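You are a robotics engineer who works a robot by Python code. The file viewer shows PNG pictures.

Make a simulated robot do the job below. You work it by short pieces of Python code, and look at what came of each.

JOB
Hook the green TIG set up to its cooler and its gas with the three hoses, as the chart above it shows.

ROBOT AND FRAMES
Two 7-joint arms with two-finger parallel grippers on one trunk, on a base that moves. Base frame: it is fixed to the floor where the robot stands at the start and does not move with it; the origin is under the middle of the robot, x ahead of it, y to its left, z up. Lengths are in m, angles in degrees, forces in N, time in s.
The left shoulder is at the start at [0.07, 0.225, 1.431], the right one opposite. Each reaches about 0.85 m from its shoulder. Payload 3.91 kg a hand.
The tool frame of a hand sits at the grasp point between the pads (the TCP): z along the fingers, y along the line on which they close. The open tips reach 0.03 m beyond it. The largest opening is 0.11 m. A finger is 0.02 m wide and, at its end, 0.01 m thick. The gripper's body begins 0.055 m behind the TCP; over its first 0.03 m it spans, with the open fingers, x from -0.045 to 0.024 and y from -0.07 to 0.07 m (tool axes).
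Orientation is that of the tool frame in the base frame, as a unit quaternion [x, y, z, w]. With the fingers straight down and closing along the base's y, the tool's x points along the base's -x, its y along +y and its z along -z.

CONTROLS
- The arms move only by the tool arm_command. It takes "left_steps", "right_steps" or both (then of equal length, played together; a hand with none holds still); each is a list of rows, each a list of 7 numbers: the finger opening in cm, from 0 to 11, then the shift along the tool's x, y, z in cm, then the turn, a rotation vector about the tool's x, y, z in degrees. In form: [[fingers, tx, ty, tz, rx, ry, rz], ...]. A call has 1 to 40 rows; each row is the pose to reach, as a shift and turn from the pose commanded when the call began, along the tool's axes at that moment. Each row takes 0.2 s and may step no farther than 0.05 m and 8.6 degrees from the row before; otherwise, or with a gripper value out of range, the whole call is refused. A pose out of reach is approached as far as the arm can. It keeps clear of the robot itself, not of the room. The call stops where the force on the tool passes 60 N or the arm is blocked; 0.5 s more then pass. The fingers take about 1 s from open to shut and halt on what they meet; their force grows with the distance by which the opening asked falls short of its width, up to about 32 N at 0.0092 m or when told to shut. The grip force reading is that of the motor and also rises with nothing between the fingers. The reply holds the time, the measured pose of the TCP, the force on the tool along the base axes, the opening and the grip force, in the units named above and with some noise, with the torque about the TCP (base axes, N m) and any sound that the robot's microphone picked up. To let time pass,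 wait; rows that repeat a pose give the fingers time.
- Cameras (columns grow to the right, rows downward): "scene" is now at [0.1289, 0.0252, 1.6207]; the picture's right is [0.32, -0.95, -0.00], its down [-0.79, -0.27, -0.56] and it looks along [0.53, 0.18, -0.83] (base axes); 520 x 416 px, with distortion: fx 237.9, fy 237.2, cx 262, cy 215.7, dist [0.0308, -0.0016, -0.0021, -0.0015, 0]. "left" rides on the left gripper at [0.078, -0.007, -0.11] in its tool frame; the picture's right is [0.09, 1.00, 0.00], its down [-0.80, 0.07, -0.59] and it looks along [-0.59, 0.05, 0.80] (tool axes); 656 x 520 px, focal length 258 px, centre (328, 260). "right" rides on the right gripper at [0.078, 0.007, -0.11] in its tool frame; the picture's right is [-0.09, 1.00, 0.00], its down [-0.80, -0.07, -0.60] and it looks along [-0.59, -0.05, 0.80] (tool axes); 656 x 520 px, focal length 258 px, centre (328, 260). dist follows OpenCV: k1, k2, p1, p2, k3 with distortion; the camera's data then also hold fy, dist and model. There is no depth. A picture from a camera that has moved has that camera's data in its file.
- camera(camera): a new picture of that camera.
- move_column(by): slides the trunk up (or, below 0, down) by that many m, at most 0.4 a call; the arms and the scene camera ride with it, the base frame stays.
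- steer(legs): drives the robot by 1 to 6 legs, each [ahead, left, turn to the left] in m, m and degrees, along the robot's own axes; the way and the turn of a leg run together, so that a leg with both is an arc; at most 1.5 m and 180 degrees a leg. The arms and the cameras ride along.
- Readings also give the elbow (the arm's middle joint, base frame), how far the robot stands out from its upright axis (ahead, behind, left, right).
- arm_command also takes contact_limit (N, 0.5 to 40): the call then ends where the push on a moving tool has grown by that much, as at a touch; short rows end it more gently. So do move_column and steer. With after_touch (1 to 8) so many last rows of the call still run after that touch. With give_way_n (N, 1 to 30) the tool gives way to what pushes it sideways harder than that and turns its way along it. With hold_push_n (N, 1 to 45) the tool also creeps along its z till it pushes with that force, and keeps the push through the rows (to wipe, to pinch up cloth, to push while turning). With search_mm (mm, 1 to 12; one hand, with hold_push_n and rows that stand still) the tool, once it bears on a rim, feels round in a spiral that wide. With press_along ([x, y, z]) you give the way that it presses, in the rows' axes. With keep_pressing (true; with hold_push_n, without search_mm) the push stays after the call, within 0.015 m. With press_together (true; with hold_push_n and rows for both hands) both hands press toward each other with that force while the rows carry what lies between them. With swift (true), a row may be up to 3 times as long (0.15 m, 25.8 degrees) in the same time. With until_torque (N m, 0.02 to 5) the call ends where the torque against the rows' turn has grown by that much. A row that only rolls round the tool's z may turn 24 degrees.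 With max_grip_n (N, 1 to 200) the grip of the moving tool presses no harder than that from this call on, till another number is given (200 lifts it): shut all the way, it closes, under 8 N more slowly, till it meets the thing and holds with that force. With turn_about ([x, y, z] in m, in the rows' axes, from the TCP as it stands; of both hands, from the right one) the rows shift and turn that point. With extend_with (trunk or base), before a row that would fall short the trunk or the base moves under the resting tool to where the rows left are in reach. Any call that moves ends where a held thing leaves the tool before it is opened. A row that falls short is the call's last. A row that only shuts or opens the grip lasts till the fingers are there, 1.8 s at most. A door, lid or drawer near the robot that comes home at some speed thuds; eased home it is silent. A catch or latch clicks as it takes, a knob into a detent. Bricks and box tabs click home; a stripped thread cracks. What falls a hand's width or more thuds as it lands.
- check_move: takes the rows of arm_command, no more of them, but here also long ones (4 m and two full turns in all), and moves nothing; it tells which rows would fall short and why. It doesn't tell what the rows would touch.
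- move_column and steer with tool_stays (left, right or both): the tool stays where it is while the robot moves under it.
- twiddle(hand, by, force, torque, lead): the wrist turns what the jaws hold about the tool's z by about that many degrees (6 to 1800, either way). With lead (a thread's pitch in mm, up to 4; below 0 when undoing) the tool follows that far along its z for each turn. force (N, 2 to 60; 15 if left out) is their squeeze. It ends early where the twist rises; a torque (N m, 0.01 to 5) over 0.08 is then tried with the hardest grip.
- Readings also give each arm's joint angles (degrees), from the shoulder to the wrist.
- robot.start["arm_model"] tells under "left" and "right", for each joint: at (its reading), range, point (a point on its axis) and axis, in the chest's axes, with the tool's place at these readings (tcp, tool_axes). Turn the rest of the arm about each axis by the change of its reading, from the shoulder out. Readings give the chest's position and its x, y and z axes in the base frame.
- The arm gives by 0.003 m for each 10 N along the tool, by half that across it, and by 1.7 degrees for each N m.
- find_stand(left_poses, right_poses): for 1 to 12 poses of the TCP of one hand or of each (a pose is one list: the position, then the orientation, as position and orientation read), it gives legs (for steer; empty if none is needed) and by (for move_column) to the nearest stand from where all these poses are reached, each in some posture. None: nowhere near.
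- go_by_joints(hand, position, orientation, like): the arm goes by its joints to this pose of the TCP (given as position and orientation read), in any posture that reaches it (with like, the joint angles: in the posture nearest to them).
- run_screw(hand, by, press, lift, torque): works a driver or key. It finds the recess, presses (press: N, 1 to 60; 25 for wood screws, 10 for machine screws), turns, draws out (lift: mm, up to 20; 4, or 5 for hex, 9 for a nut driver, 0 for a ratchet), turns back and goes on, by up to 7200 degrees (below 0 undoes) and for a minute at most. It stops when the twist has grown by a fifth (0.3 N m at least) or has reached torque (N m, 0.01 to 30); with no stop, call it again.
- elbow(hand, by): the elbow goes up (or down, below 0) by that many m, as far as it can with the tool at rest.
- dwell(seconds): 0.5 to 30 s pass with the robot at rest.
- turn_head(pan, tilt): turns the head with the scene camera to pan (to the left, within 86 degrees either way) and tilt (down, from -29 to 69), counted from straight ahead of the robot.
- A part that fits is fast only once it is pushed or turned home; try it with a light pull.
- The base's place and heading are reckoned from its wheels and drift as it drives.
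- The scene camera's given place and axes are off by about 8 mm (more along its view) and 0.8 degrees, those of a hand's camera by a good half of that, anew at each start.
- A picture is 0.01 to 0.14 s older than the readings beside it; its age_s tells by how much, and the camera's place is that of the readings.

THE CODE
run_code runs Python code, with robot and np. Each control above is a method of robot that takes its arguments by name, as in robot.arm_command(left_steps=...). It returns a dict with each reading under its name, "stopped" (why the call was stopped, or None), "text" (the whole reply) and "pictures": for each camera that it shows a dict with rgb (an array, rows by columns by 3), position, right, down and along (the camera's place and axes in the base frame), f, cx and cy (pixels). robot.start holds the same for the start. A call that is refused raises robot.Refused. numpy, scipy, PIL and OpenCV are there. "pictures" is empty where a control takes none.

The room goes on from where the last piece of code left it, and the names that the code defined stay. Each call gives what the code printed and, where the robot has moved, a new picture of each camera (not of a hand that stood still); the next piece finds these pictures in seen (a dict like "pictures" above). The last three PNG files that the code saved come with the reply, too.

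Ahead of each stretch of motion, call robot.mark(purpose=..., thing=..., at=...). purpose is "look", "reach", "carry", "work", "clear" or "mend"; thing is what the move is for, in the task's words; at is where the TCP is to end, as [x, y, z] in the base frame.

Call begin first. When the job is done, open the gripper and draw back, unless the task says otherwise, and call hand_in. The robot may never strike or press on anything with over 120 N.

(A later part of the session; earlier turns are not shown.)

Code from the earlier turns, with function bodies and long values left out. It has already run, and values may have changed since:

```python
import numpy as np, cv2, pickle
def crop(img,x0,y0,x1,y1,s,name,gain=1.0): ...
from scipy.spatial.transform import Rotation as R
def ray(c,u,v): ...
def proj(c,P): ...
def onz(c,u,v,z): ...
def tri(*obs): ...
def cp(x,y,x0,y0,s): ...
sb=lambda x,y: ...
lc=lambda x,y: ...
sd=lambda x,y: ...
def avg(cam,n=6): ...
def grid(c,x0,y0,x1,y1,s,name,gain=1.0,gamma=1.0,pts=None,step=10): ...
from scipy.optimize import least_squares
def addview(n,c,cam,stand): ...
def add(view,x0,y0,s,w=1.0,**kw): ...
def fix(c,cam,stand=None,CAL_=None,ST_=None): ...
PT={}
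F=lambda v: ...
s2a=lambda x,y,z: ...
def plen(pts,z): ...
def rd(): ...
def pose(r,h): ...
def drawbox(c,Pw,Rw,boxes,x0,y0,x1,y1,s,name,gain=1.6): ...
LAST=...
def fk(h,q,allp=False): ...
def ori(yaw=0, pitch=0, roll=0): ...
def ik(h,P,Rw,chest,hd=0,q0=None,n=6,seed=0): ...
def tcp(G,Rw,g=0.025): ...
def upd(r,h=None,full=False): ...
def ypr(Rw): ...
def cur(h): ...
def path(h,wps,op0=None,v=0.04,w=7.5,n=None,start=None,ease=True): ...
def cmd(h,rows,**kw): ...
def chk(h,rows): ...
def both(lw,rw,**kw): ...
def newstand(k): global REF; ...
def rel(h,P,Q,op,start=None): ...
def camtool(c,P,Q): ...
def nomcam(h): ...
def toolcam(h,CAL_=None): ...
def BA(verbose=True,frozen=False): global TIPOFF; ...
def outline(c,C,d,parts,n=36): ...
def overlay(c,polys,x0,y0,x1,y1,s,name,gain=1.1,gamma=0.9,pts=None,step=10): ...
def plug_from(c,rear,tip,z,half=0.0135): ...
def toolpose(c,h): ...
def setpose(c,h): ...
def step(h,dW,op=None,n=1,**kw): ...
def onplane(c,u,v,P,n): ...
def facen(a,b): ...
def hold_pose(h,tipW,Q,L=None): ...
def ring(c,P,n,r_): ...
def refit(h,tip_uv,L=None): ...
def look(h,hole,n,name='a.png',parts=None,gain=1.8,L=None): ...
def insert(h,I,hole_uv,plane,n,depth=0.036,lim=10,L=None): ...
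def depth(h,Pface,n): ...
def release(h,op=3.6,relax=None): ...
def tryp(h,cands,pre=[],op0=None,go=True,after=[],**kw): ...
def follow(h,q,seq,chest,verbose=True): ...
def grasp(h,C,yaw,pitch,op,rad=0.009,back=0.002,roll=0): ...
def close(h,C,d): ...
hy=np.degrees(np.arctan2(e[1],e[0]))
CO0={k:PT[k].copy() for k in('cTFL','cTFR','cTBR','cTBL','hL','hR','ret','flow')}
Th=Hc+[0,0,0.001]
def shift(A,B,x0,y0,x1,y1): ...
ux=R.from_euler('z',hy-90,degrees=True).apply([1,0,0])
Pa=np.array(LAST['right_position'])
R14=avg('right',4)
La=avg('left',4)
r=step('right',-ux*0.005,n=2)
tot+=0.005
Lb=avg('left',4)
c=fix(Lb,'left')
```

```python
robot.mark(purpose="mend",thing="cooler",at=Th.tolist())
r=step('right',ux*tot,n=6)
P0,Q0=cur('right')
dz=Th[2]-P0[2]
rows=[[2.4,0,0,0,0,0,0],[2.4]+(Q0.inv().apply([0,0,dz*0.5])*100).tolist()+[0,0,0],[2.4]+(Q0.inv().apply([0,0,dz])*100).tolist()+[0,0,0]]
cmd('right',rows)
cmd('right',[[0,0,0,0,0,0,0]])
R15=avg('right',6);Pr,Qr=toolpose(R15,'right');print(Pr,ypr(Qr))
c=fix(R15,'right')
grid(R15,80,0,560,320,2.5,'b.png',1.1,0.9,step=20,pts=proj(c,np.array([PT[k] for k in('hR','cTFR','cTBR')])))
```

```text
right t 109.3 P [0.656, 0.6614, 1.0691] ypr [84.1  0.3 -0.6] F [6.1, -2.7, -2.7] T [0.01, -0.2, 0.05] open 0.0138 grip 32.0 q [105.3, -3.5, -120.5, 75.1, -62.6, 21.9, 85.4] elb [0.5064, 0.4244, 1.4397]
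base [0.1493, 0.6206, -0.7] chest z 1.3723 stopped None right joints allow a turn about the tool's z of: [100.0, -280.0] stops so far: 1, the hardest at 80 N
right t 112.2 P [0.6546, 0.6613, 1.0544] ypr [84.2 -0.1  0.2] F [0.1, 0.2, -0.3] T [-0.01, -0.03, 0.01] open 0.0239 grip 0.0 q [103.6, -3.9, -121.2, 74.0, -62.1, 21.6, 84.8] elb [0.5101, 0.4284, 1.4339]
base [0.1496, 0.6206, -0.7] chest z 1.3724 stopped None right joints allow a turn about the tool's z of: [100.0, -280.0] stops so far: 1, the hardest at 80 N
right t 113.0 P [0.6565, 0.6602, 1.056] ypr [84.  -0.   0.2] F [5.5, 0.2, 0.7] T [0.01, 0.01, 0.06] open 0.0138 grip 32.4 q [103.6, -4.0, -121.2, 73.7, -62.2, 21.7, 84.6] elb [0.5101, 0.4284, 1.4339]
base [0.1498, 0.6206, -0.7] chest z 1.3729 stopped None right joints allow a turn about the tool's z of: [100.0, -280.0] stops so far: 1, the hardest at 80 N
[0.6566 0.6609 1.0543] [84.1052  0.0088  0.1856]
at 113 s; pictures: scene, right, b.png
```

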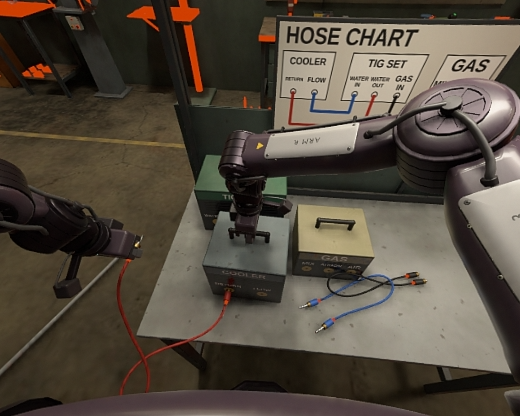

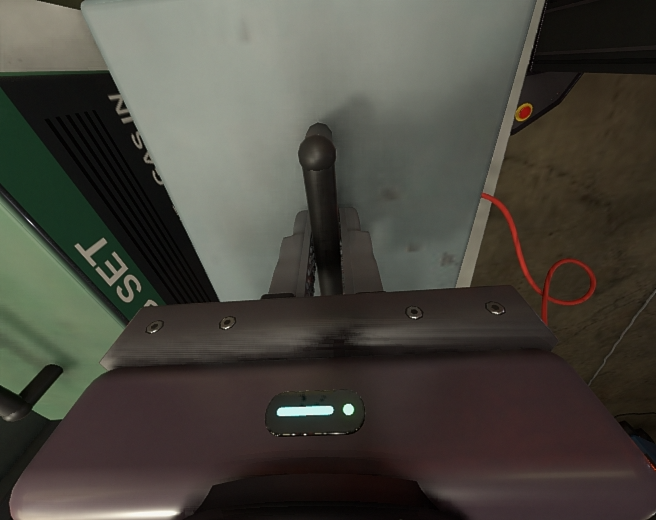

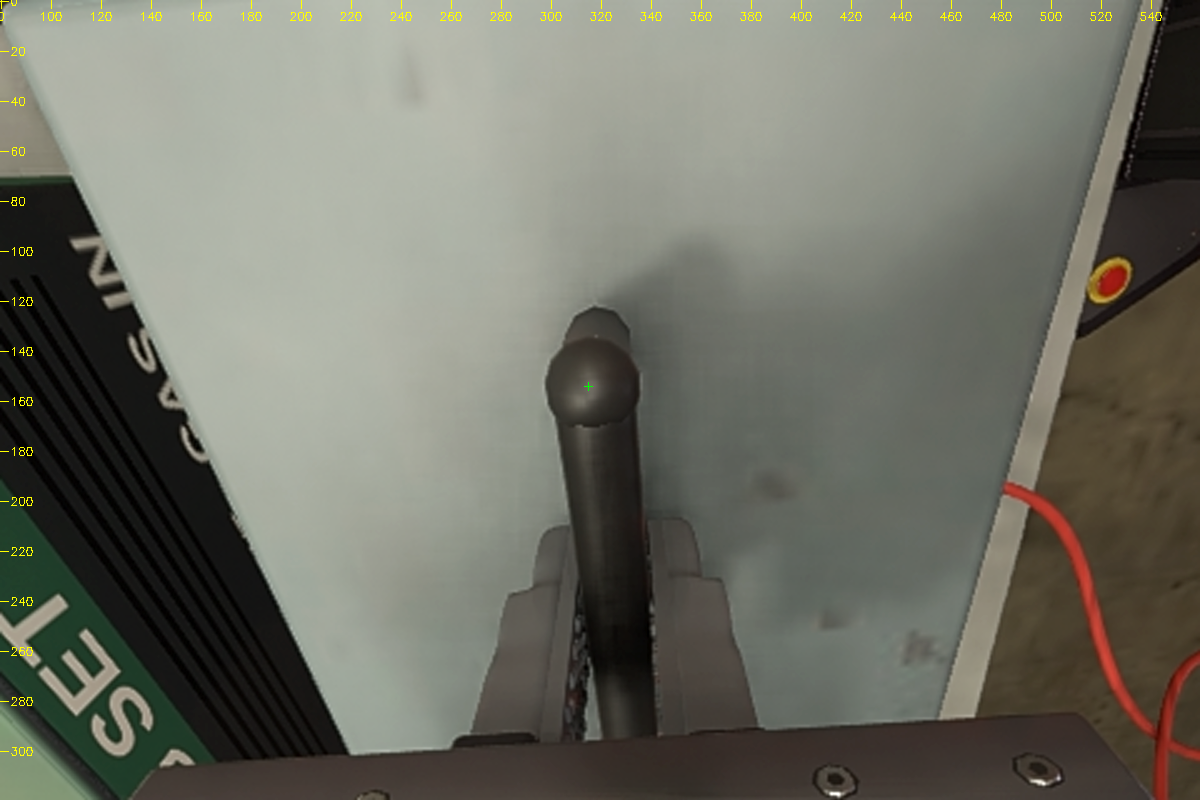

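```python
LOG=[]
def mv(dW,dyaw=0,n=2,quiet=True,Qd=None):
    P0,Q0=cur('right'); t=Q0.inv().apply(dW)*100; rv=Q0.inv().apply([0,0,dyaw] if Qd is None else Qd)
    r=robot.arm_command(right_steps=[[0]+(t*k/n).tolist()+(rv*k/n).tolist() for k in range(1,n+1)])
    for k,v in r.items():
        if k not in('pictures','text'): LAST[k]=v
    Fa=-np.array(r['right_wrist_force']); P=np.array(r['right_position']); LOG.append((np.array(dW),P,Fa))
    ex=[l for l in r['text'].split('\n') if l.startswith(('heard','stopped'))]
    print('d',np.round(np.array(dW)*1e3,1),'P',P,'ypr',np.round(ypr(cur('right')[1]),1),'Fapplied',Fa,'|F| %.0f'%np.linalg.norm(Fa),'T',r['right_wrist_torque'],'op',r['right_opening'],*ex)
    return P,Fa,r
robot.mark(purpose="carry",thing="cooler",at=[0.52,0.68,1.056])
H0=np.array([0.6568,0.6607,1.0555])
P,Fa,r=mv([0,0,0.006])
P,Fa,r=mv([0,-0.007,0])
P,Fa,r=mv([-0.007,0,0])
```

```text
d [0. 0. 6.] P [0.6565 0.6602 1.056 ] ypr [84.2 -0.1  0.2] Fapplied [-4.5 -0.8 12.4] |F| 13 T [0.06, -0.08, 0.02] op 0.0138
d [ 0. -7.  0.] P [0.6565 0.6602 1.056 ] ypr [84.3 -0.2  0.3] Fapplied [ -8.2 -11.3  15.9] |F| 21 T [-0.05, 0.01, -0.04] op 0.0138
d [-7.  0.  0.] P [0.6565 0.6602 1.0561] ypr [84.2  0.2  0.1] Fapplied [-20.4 -13.3  14.2] |F| 28 T [0.0, 0.08, -0.09] op 0.0138
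at 115 s; pictures: scene, left
```

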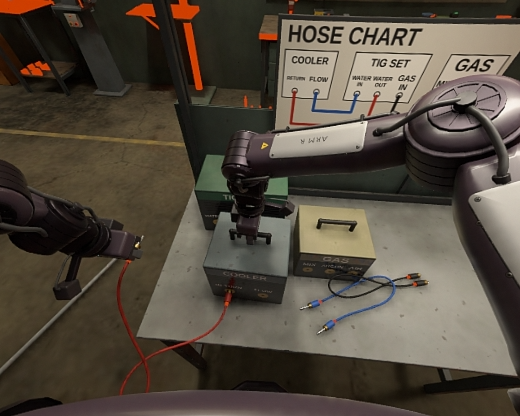

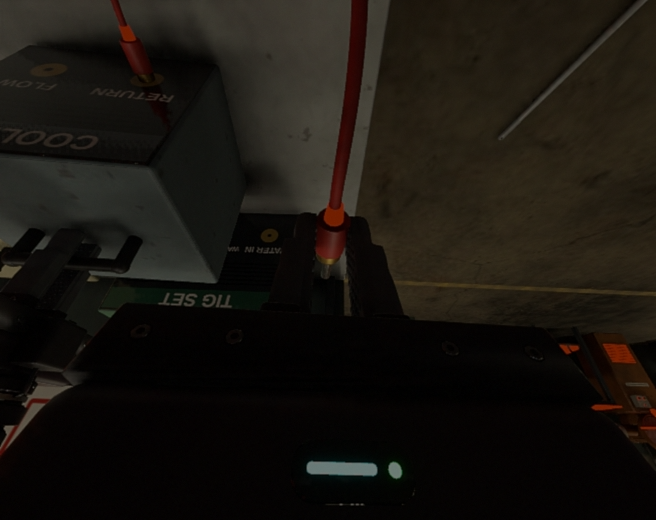

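```python
K=np.array([[1.8,0.4,0.2],[0.4,1.5,-0.3],[0.2,-0.3,2.2]])*1000; Ki=np.linalg.inv(K)
u=np.array([-0.73,-0.684,0])
P,Fa,r=mv(Ki@(u*35+[0,0,30]-Fa),n=3)
for k in range(3):
    if np.linalg.norm(Fa)>53 or r['stopped']: break
    P,Fa,r=mv(u*0.004+[0,0,0.0015])
Lb=avg('left',4);c=fix(Lb,'left')
grid(Lb,0,20,340,320,4,'a.png',2.5,0.7,step=20,pts=proj(c,np.array([PT[k] for k in('cTFL','cBFL','cBFR','cTBL','flow','hL','hR','win')])))
```

```text
d [-2.5 -5.1  6.7] P [0.6568 0.6565 1.0594] ypr [84.2  0.6 -0.4] Fapplied [-26.8 -16.5  22.5] |F| 39 T [-0.03, -0.06, 0.06] op 0.0139
d [-2.9 -2.7  1.5] P [0.6557 0.6509 1.0636] ypr [84.1  1.1 -0.7] Fapplied [-30.8 -15.5  16.4] |F| 38 T [0.25, -0.19, 0.42] op 0.014
d [-2.9 -2.7  1.5] P [0.6527 0.651  1.0662] ypr [84.2  0.9 -0.8] Fapplied [-29.9 -16.2  15.7] |F| 37 T [0.23, -0.27, -0.07] op 0.0139
d [-2.9 -2.7  1.5] P [0.6508 0.6489 1.0686] ypr [84.1  1.3 -1.2] Fapplied [-30.6 -17.1  12.7] |F| 37 T [0.19, -0.3, 0.19] op 0.0139
at 118 s; pictures: scene, right, a.png
```

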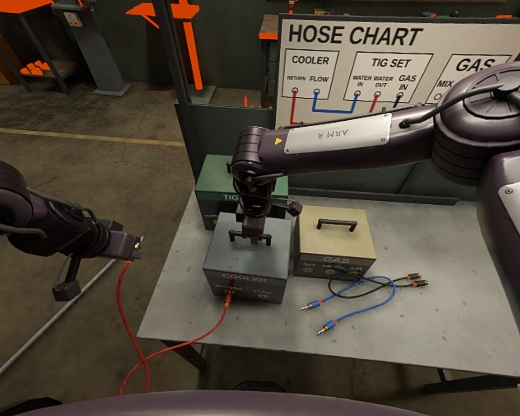

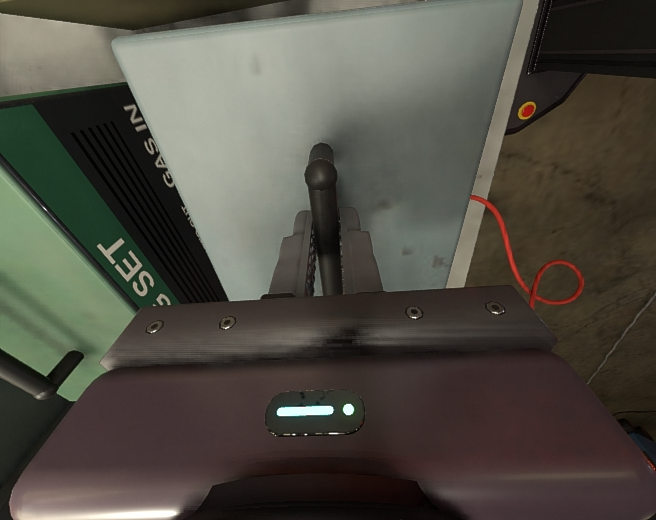

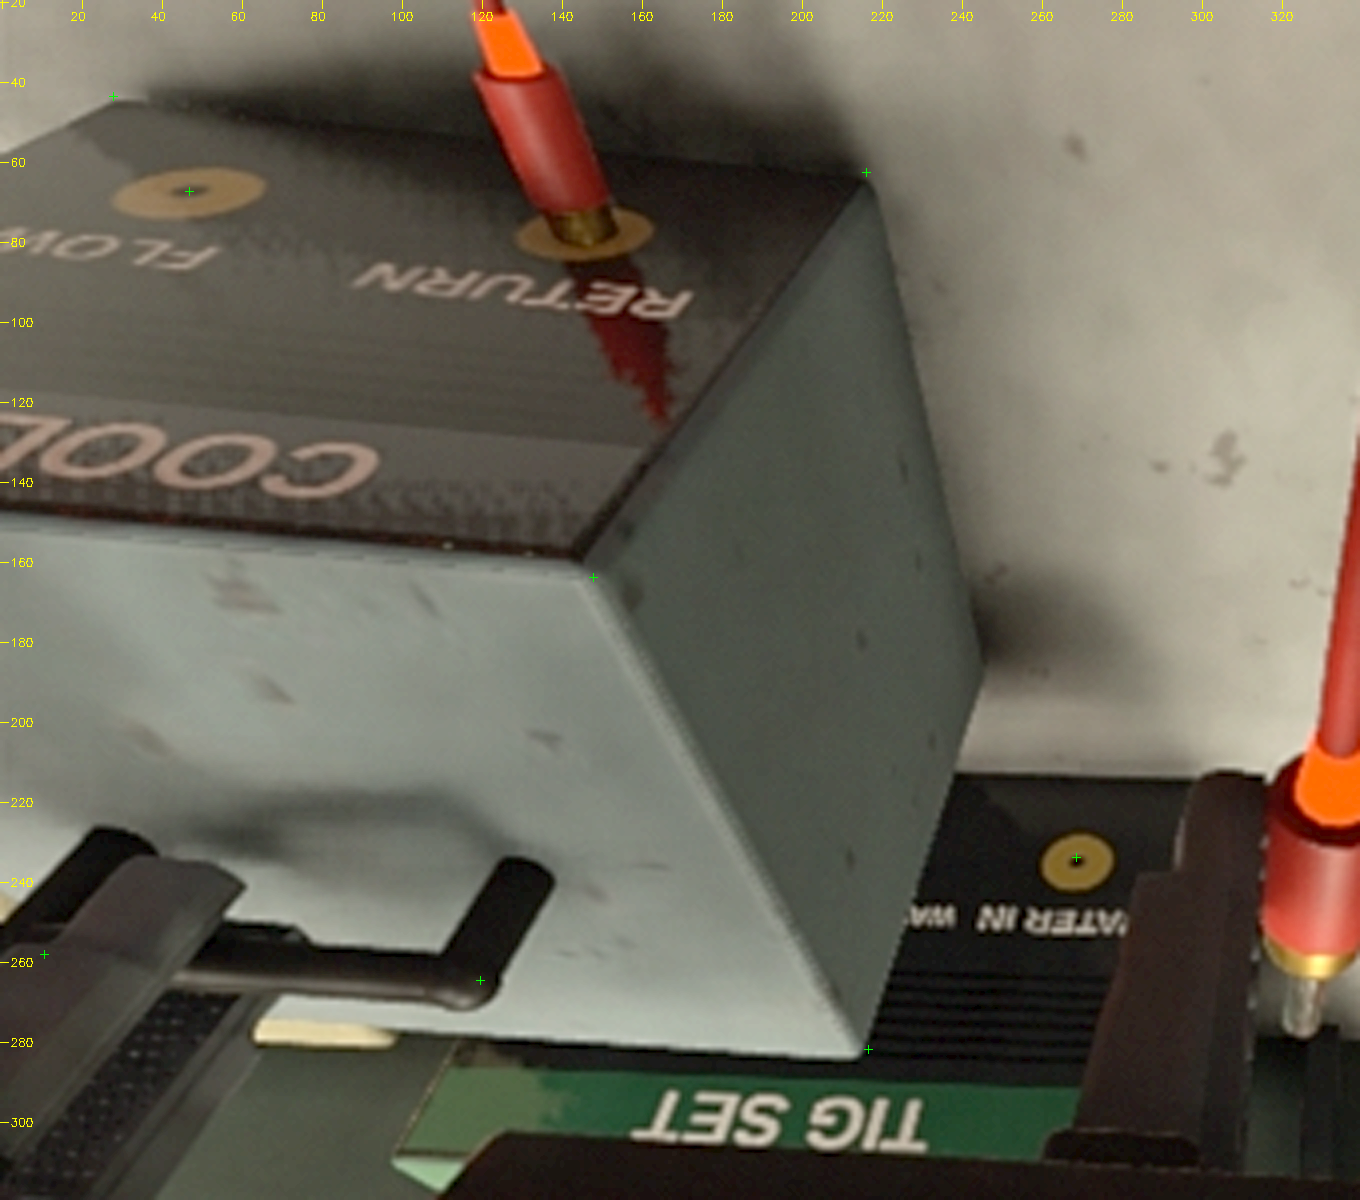

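```python
robot.mark(purpose="clear",thing="cooler",at=[0.64,0.62,1.12])
P,Fa,r=mv(-Ki@Fa+np.array([0.006,0,-0.002]),n=5)
CD,CW=0.187,0.218
def corners(x,y,yaw):
    Q=R.from_euler('z',yaw,degrees=True); c0=np.array([x,y,0])
    return {k:c0+Q.apply([a*CD/2,b*CW/2,0]) for k,(a,b) in dict(FR=(-1,-1),FL=(-1,1),BL=(1,1),BR=(1,-1)).items()}
cc=np.mean([CO0[k] for k in('cTFL','cTFR','cTBR','cTBL')],0); CP0=(cc[0],cc[1],-5.9); print(CP0); CP=CP0
def pushpose(cp_,loc,dirdeg,z=0.998,off=0.0,pitch=12):
    # loc: contact point in the cooler's frame; dirdeg: push direction in that frame; off: along the push
    x,y,yaw=cp_; Q=ori(yaw+dirdeg,pitch); n=R.from_euler('z',yaw+dirdeg,degrees=True).apply([1,0,0])
    C=np.array([x,y,z])+R.from_euler('z',yaw,degrees=True).apply([loc[0],loc[1],0])+n*off
    return C-Q.apply([-0.01,0,0.0293]),Q
loc1=(-CD/2+0.022,-CW/2)
Pp,Qp=pushpose(CP,loc1,90,off=-0.012); print(Pp)
P0,Q0=cur('right')
robot.mark(purpose="reach",thing="cooler",at=Pp.tolist())
def rot(cp_,piv,a):
    c0=corners(*cp_)[piv]; v=R.from_euler('z',a,degrees=True).apply(np.array([cp_[0],cp_[1],0])-c0)+c0; return (v[0],v[1],cp_[2]+a)
i=tryp('right',[[(P0+[0,-0.005,0.045],Q0,3.0),(Pp+[0.01,-0.005,0.06],Qp,0.3),(Pp,Qp,0)]],pre=[[3.0,0,0,0,0,0,0]],op0=3.0,after=[(*pushpose(rot(CP,'BL',-35),loc1,90,off=0.03),0)],v=0.035)
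def showcooler(cp_,name='a.png',n=4,box=(160,170,360,350)):
    S=avg('scene',n);c=fix(S,'scene');cs=corners(*cp_)
    polys=[proj(c,np.array([cs[k]+[0,0,z] for k in('FR','FL','BL','BR')])) for z in(1.019,0.821)]
    overlay(S,polys,*box,5,name,1.2,0.8,step=20); return S
S9=showcooler(CP)
```

```text
d [22.5  5.7 -8.5] P [0.6558 0.6476 1.0673] ypr [84.2  0.4 -0.1] Fapplied [ 1.8 -0.4 -7.2] |F| 7 T [0.16, -0.06, -0.03] op 0.0137
(np.float64(0.6564968194128391), np.float64(0.6628536604081373), -5.9)
[0.5713 0.5341 1.0246]
0 9 every row is in reach
right t 122.3 P [0.5732, 0.5343, 1.02] ypr [84.2 11.6  0.3] F [-0.4, -0.5, 1.0] T [0.03, -0.03, 0.02] open 0.0 grip 24.0 q [101.3, 32.7, -122.4, 109.9, -50.7, 2.6, 80.1] elb [0.4727, 0.2445, 1.4168]
base [0.1483, 0.615, -0.7] chest z 1.3748 stopped None right joints allow a turn about the tool's z of: [100.0, -260.0] stops so far: 1, the hardest at 80 N
at 122 s; pictures: scene, right, left, a.png
```

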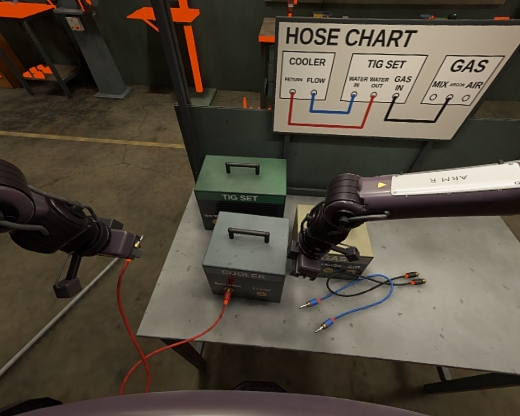

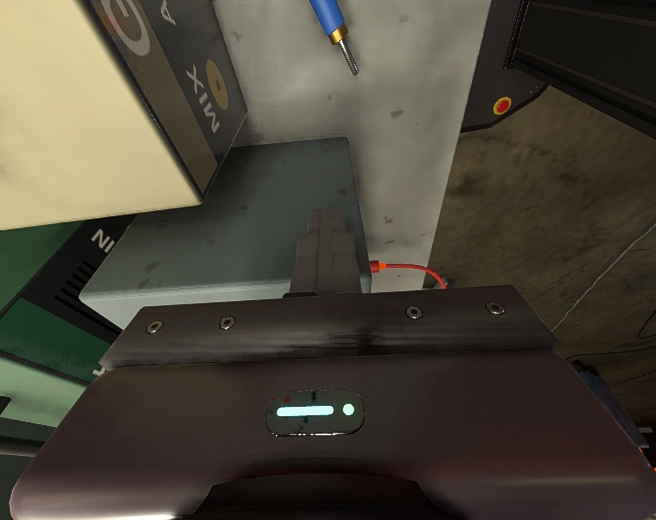

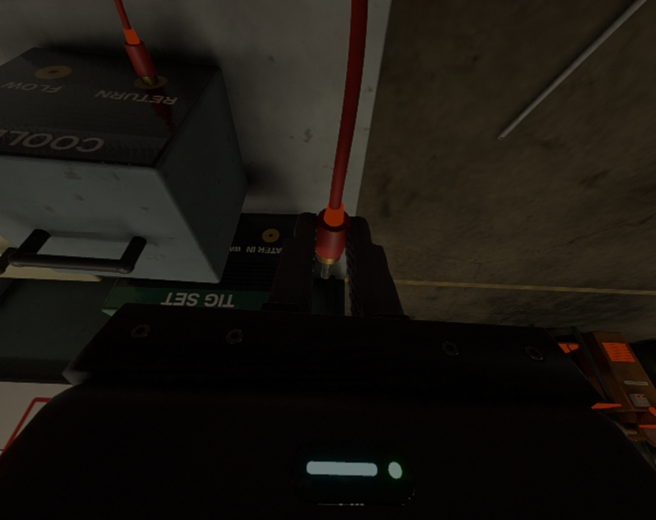

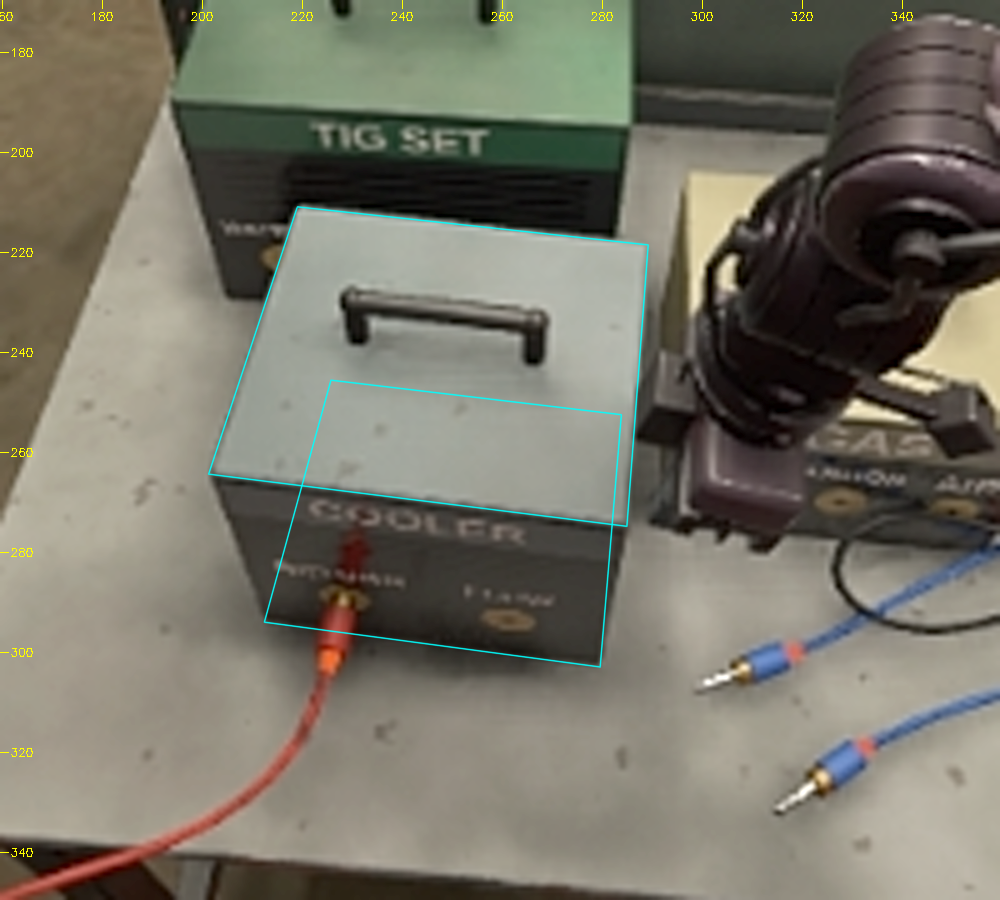

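```python
robot.mark(purpose="work",thing="cooler",at=pushpose(rot(CP,'BL',-34),loc1,90)[0].tolist())
n=R.from_euler('z',CP[2]+90,degrees=True).apply([1,0,0])
P,Fa,r=mv(n*0.020+[0,0,0.002],n=4); Pc=P.copy()
for k in range(5):
    if np.linalg.norm(Fa)>50 or r['stopped'] or (P-Pc)@n>0.006: break
    P,Fa,r=mv(n*0.006)
Lb=avg('left',3);c=fix(Lb,'left');cs=corners(*CP)
overlay(Lb,[proj(c,np.array([cs[k]+[0,0,z] for k in('FR','FL','BL','BR')])) for z in(1.019,0.821)],0,20,340,320,4,'a.png',2.5,0.7,step=20)
```

```text
d [ 2.1 19.9  2. ] P [0.576  0.5452 1.0219] ypr [84.  10.7  0.6] Fapplied [ 1.2 15.1 -0.7] |F| 15 T [-0.41, 0.04, 0.04] op 0.0
d [0.6 6.  0. ] P [0.5765 0.5455 1.0214] ypr [83.8  9.9  0.4] Fapplied [ 2.9 23.3  0.4] |F| 23 T [-0.64, 0.11, 0.01] op 0.0
d [0.6 6.  0. ] P [0.5764 0.5462 1.0215] ypr [83.6  9.3  0.4] Fapplied [ 3.3 30.8  0.5] |F| 31 T [-0.82, 0.11, 0.03] op 0.0
d [0.6 6.  0. ] P [0.5768 0.5457 1.0203] ypr [83.4  8.4  0.6] Fapplied [ 4.3 40.6 -0.4] |F| 41 T [-1.15, 0.16, 0.03] op 0.0
d [0.6 6.  0. ] P [0.5766 0.5548 1.0204] ypr [83.4  7.9  0.6] Fapplied [ 6.  41.3 -0.1] |F| 42 T [-1.19, 0.16, -0.02] op 0.0
at 126 s; pictures: scene, right, left, a.png
```

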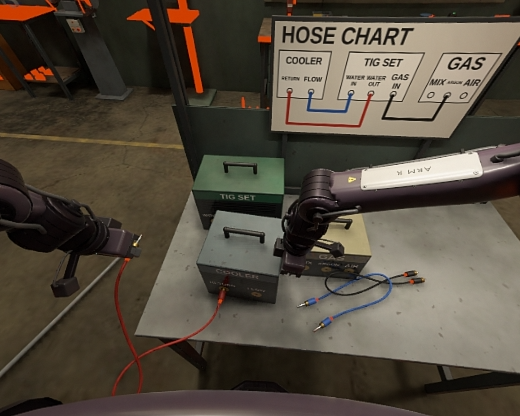

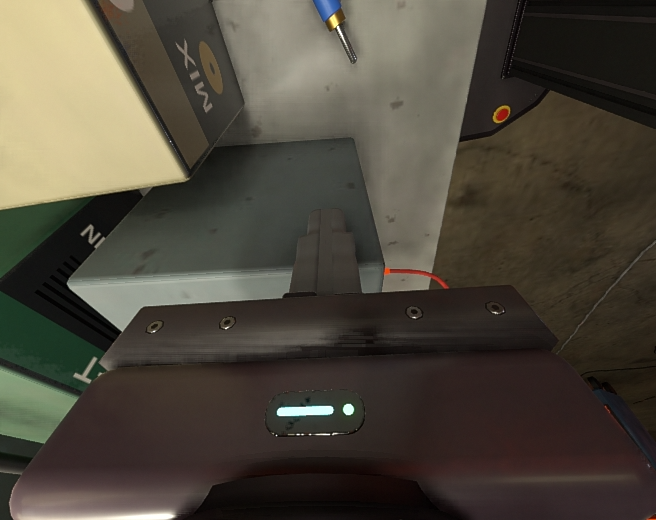

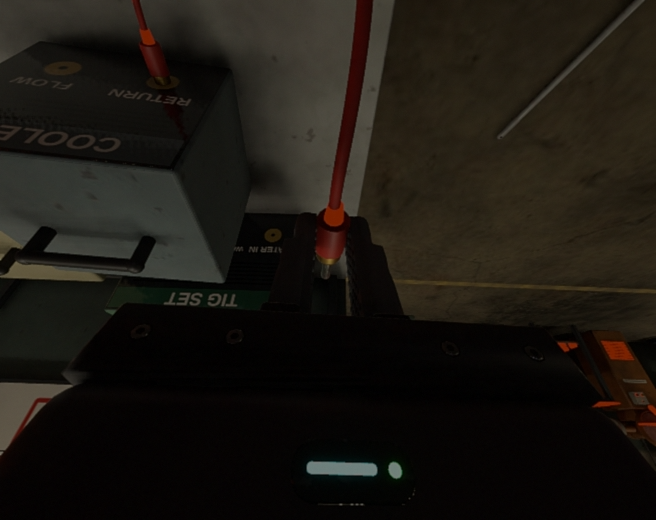

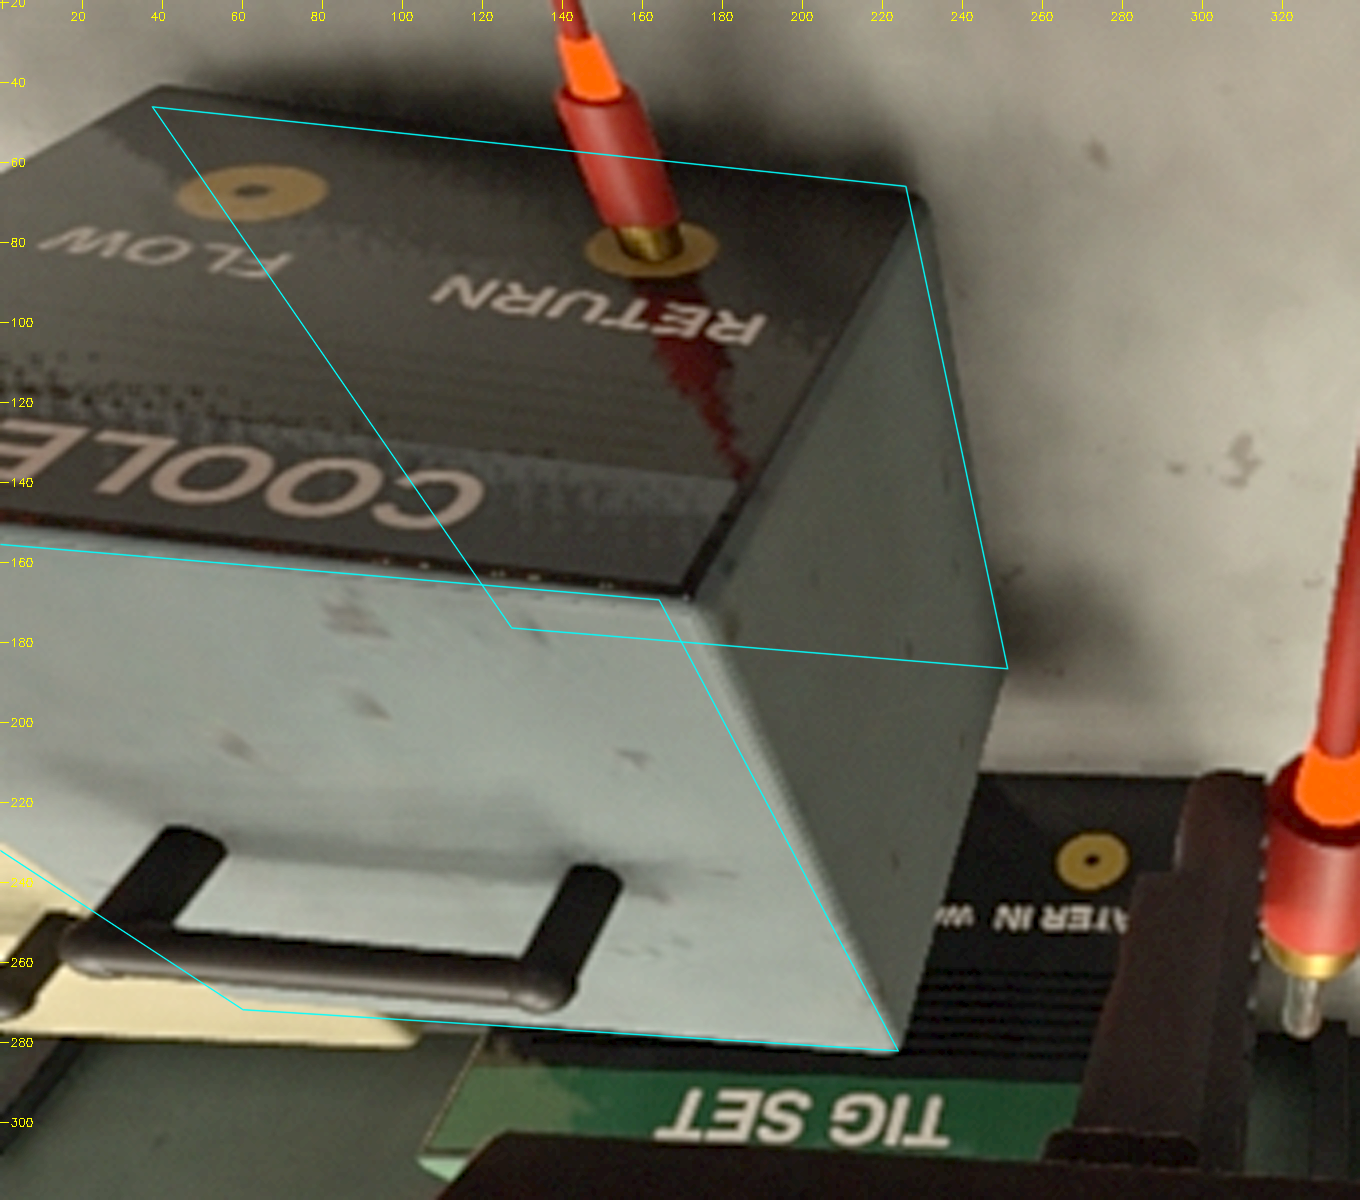

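```python
def arc(piv,ang,extra=np.zeros(3),n=None,h='right'):
    P0,Q0=cur(h); Fa=-np.array(LAST[h+'_wrist_force']); lead=np.r_[Fa[:2]/1450.,0]; Pc=P0+lead; pv=np.r_[piv[:2],Pc[2]]
    n=n or max(2,int(np.ceil(abs(np.radians(ang))*np.linalg.norm(Pc-pv)/0.009)))
    rows=[]
    for k in range(1,n+1):
        Z=R.from_euler('z',ang*k/n,degrees=True); d=Z.apply(Pc-pv)+pv-Pc+np.array(extra)*k/n
        rows.append([0]+(Q0.inv().apply(d)*100).tolist()+Q0.inv().apply([0,0,ang*k/n]).tolist())
    return cmd(h,rows)
BLp=corners(*CP0)['BL']
r=arc(BLp,-14)
S9=showcooler(rot(CP0,'BL',-16.3))
```

```text
right t 128.1 P [0.5328, 0.605, 1.0229] ypr [70.1  8.4  1. ] F [-12.0, -35.6, -0.2] T [-0.99, 0.34, -0.01] open 0.0 grip 24.0 q [97.7, 18.4, -115.2, 109.9, -58.2, -2.5, 108.9] elb [0.5047, 0.3136, 1.4034]
base [0.1482, 0.615, -0.7] chest z 1.3702 stopped None right joints allow a turn about the tool's z of: [70.0, -300.0] stops so far: 1, the hardest at 80 N
at 128 s; pictures: scene, right, a.png
```

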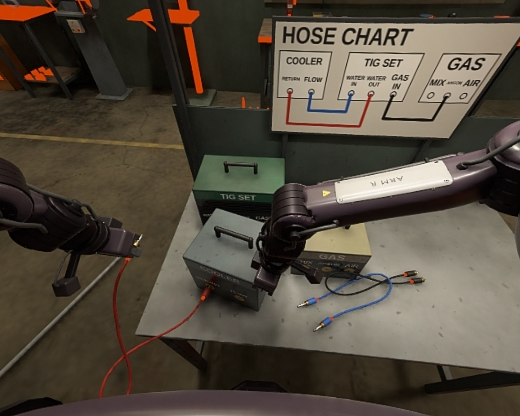

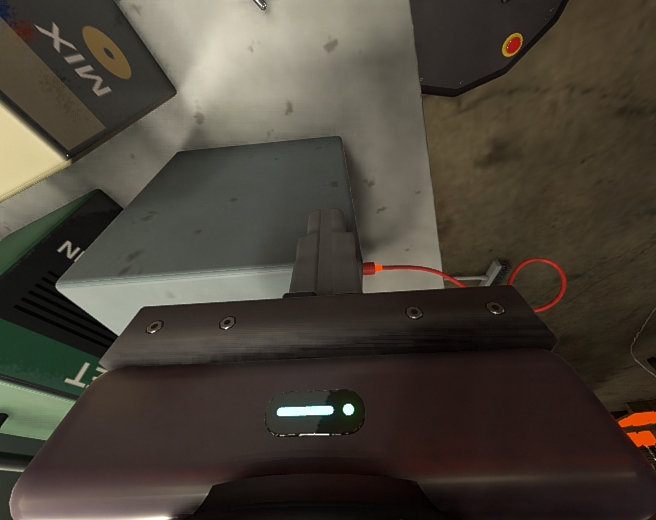

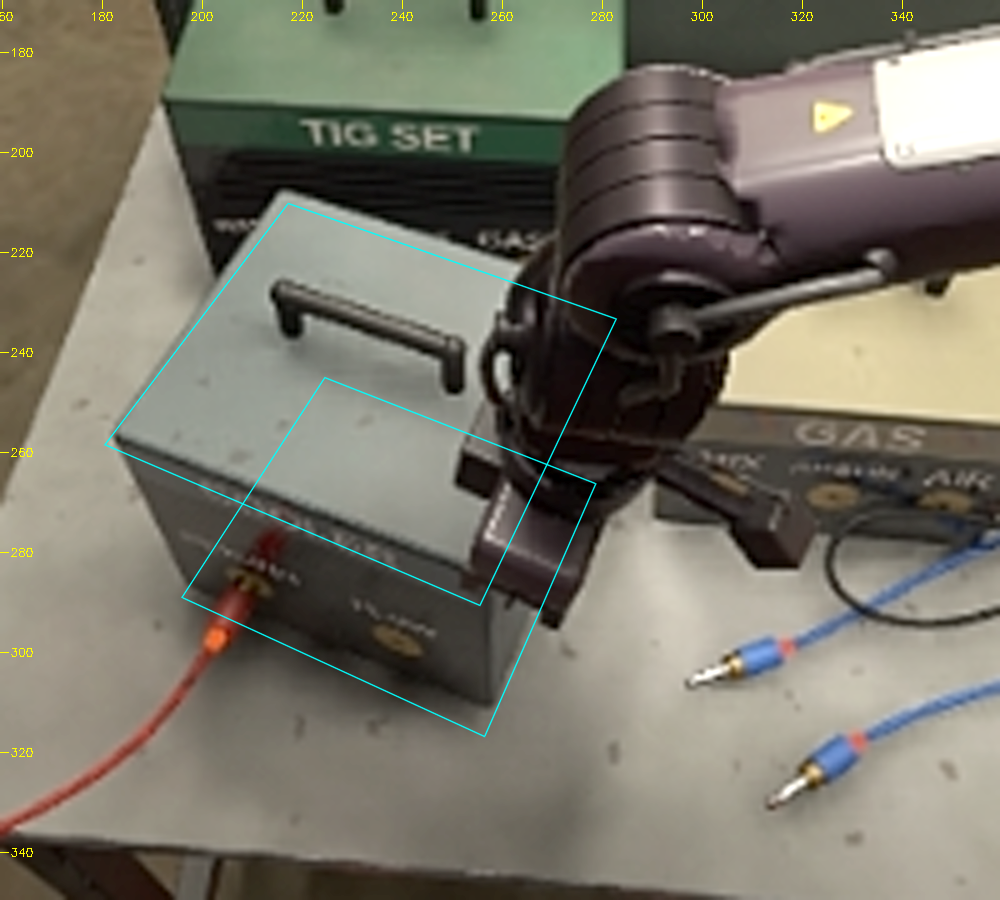

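```python
LOC={'TFL':(-CD/2,CW/2,1.019),'TFR':(-CD/2,-CW/2,1.019),'TBL':(CD/2,CW/2,1.019),'TBR':(CD/2,-CW/2,1.019),'BFL':(-CD/2,CW/2,.822),'BFR':(-CD/2,-CW/2,.822),'BBL':(CD/2,CW/2,.822),'BBR':(CD/2,-CW/2,.822),
 'flow':(-CD/2-.0005,-0.0505,0.880),'ret':(-CD/2-.0005,0.0495,0.880),'hL':(0,0.05,1.0563),'hR':(0,-0.05,1.0563)}
def cpt(cp_,k): return np.array([cp_[0],cp_[1],0])+R.from_euler('z',cp_[2],degrees=True).apply(LOC[k])
def fitcooler(obs,x0=None):
    def f(x): return np.concatenate([proj(c,cpt(x,k))-uv for c,k,uv in obs])
    so=least_squares(f,x0 or CP,x_scale=[.01,.01,5]); print('cooler',so.x,'res',np.round(so.fun,1),{k:np.round(v[:2],3).tolist() for k,v in corners(*so.x).items()}); return tuple(so.x)
def picks(c,x0,y0,s,**kw): return [(c,k,np.array(cp(x,y,x0,y0,s))) for k,(x,y) in kw.items()]
c=fix(S9,'scene'); Rr=avg('right',3); cr=fix(Rr,'right')
CP=fitcooler(picks(c,160,170,5,TBL=(281,190),TFL=(110,437),BFR=(492,706),flow=(397,640),hL=(283,292),hR=(454,349))+picks(cr,0,0,1,BFR=(341,136),BBR=(178,152),TBR=(57,287)))
def tiploc(h='right'):
    P0,Q0=cur(h); T=P0+Q0.apply([-0.01,0,0.0293]); return R.from_euler('z',-CP[2],degrees=True).apply(T-[CP[0],CP[1],0])
print('finger in cooler frame',tiploc(),'half',CD/2,CW/2)
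```

```text
cooler [  0.6451   0.6973 -19.721 ] res [-0.5  0.2 -0.3 -0.7 -0.1  0.7  0.3  0.1 -0.1  0.3 -0.6  0.   0.3 -0.1
  1.3  1.4 -1.1 -0.5] {'FR': [0.52, 0.626], 'FL': [0.594, 0.831], 'BL': [0.77, 0.768], 'BR': [0.696, 0.563]}
finger in cooler frame [-0.075  -0.1106  0.9954] half 0.0935 0.109
at 128 s; pictures: none, as the robot has not moved
```

```python
r=arc(np.array([0.780,0.742]),-20.5)
def rotp(cp_,piv,a):
    v=R.from_euler('z',a,degrees=True).apply([cp_[0]-piv[0],cp_[1]-piv[1],0]); return (v[0]+piv[0],v[1]+piv[1],cp_[2]+a)
CP=rotp(CP,(0.786,0.728),-20)
S9=showcooler(CP)
```

```text
right t 130.7 P [0.5035, 0.7014, 1.0301] ypr [50.4  8.1  2.2] F [-24.1, -27.1, 0.0] T [-0.81, 0.65, 0.03] open 0.0 grip 23.9 q [93.4, 1.7, -108.3, 101.7, -64.8, -4.9, 138.3] elb [0.5186, 0.3993, 1.3821]
base [0.1482, 0.615, -0.7] chest z 1.371 stopped None right joints allow a turn about the tool's z of: [40.0, -190.0] stops so far: 1, the hardest at 80 N
at 131 s; pictures: scene, right, a.png
```

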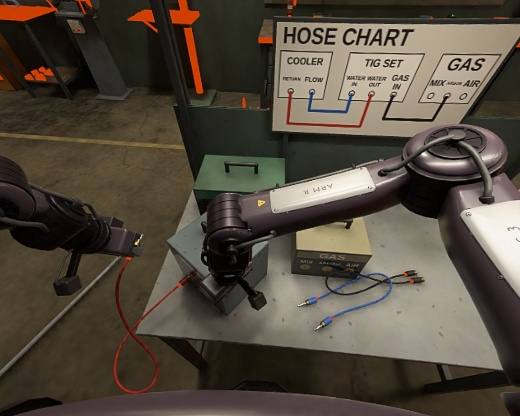

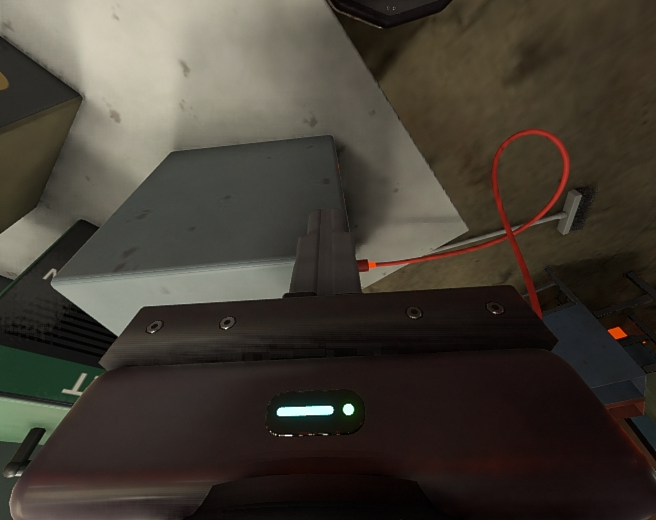

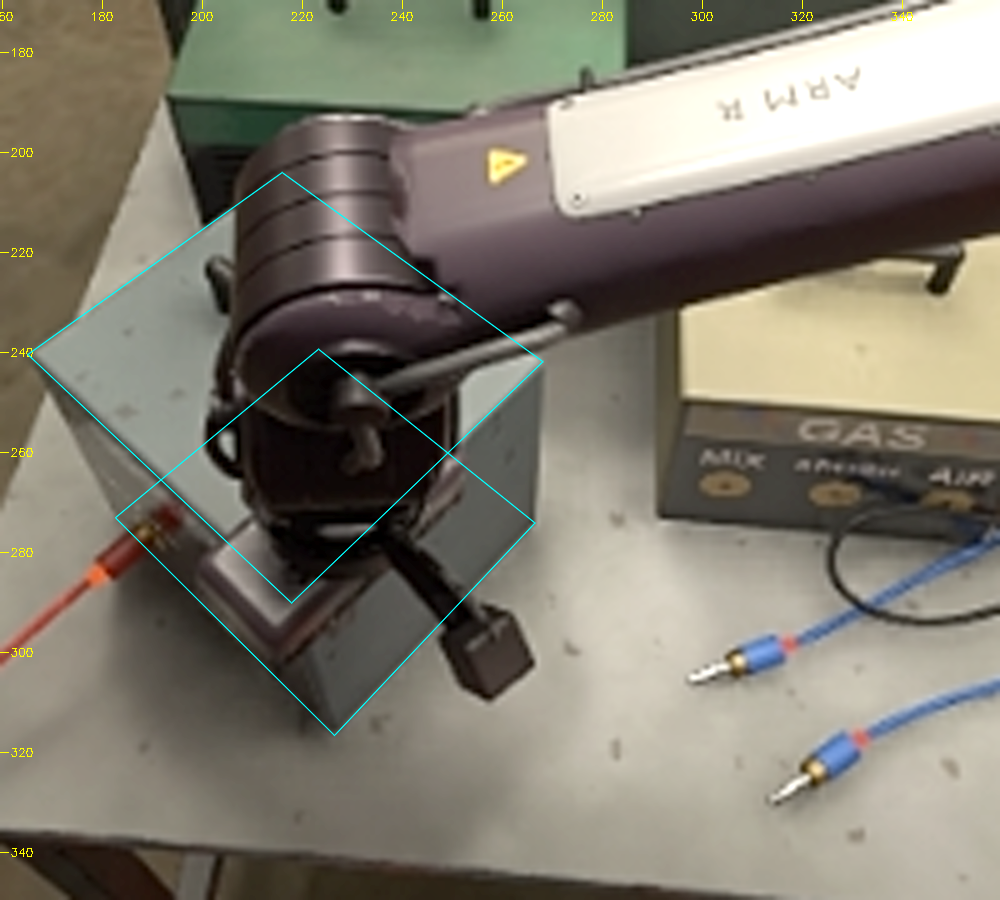

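```python
Rr=avg('right',3); cr=fix(Rr,'right'); c=fix(S9,'scene')
CP=fitcooler(picks(c,160,170,5,TFL=(30,353),TBR=(545,362),BFR=(335,736),BBR=(536,525))+picks(cr,0,0,1,BFR=(331,135.5),BBR=(172,152),TBR=(52,283)))
def pathc(h,wps,**kw):
    # as path(), but counting from the commanded pose when the hand is pressing
    P0,Q0=cur(h); Fa=-np.array(LAST[h+'_wrist_force']); T=np.array(LAST[h+'_wrist_torque'])
    return path(h,wps,start=(P0+np.r_[Fa[:2]/1450.,0],R.from_rotvec(-T*3.2,degrees=True)*Q0),**kw)
P0,Q0=cur('right'); n=R.from_euler('z',CP[2]+90,degrees=True).apply([1,0,0])
loc2=(CD/2,CW/2-0.027)
Pp,Qp=pushpose(CP,loc2,180,off=-0.008,pitch=11); print(Pp,ypr(Qp))
robot.mark(purpose="reach",thing="cooler",at=Pp.tolist())
rows=pathc('right',[(P0-n*0.012,ori(50,12),0),(P0-n*0.01+[0.01,-0.02,0.07],ori(60,10),0),(np.array([0.68,0.58,1.14]),ori(115,8),0)],v=0.03)
sh=np.array([0,-0.19,0]); P0c=P0+np.r_[-np.array(LAST['right_wrist_force'][:2])/1450.,0]
Pe,Qe=pushpose(rotp(CP,(0.51,0.684),40),loc2,180,off=0.03,pitch=11)
t=robot.check_move(right_steps=rows+[rel('right',P+sh,Q,0,start=(P0c,Q0)) for P,Q in((Pp+[0,0,0.08],Qp),(Pp,Qp),(Pe,Qe))])['text'];print(t)
```

```text
cooler [  0.6429   0.7465 -40.0749] res [-0.2 -0.1 -0.3  0.1 -0.3 -0.3 -0.1 -0.4  1.9 -0.3  0.5  1.3 -1.3  0.2] {'FR': [0.501, 0.723], 'FL': [0.642, 0.89], 'BL': [0.785, 0.77], 'BR': [0.644, 0.603]}
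[0.7852 0.734  1.0249] [139.9251  11.       0.    ]
every row is in reach
at 131 s; pictures: scene
```

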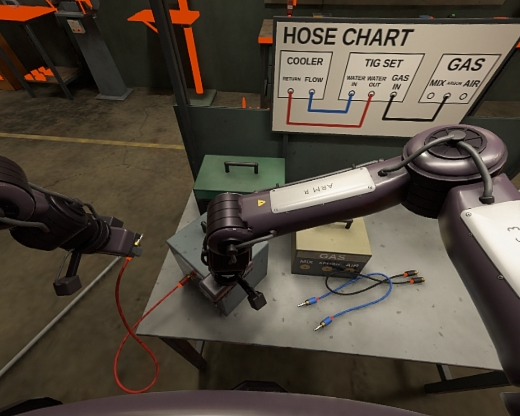

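```python
rows=pathc('right',[(P0-n*0.012,ori(50,12),0),(P0-n*0.01+[0.015,-0.025,0.08],ori(62,10),0),(np.array([0.765,0.545,1.135]),ori(132,10),0)],v=0.035)
t=robot.check_move(right_steps=rows)['text'];print(t)
if 'every' in t:
    cmd('right',rows)
    upd(robot.steer(legs=[[0.0,0.19,0.5]]))
    Rr=avg('right',4);cr=fix(Rr,'right');cs=corners(*CP)
    overlay(Rr,[proj(cr,np.array([cs[k]+[0,0,z] for k in('FR','FL','BL','BR')])) for z in(1.019,0.821)],60,0,620,320,2.2,'b.png',1.1,0.9,step=40)
    S9=showcooler(CP,box=(200,160,420,350))
```

```text
every row is in reach
right t 135.1 P [0.7617, 0.5397, 1.1346] ypr [131.3  10.   -0. ] F [0.2, 0.2, -0.4] T [0.05, 0.0, -0.02] open 0.0 grip 24.3 q [108.8, 2.8, -131.8, 52.6, -64.6, 48.9, 10.9] elb [0.5056, 0.3918, 1.4553]
base [0.1482, 0.615, -0.7] chest z 1.3716 stopped None right joints allow a turn about the tool's z of: [170.0, -200.0] stops so far: 1, the hardest at 80 N
left t 137.5 P [0.5537, 1.1109, 1.1153] ypr [-5.8 20.2 -0.3] F [0.0, -0.9, 0.2] T [-0.03, -0.05, -0.02] open 0.0166 grip 31.8 q [98.3, 86.1, -99.0, 133.6, -73.7, -13.6, 130.4] elb [0.2667, 1.3252, 1.3732]
right t 137.5 P [0.763, 0.7269, 1.1357] ypr [131.5   9.9   0.1] F [0.8, -0.1, -0.3] T [0.01, -0.01, 0.04] open 0.0 grip 23.9 q [108.8, 2.8, -131.9, 52.6, -64.6, 49.0, 10.8] elb [0.5034, 0.5791, 1.4521]
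base [0.1502, 0.806, -0.3] chest z 1.3708 stopped None stops so far: 1, the hardest at 80 N
at 138 s; pictures: scene, right, left, b.png, a.png
```

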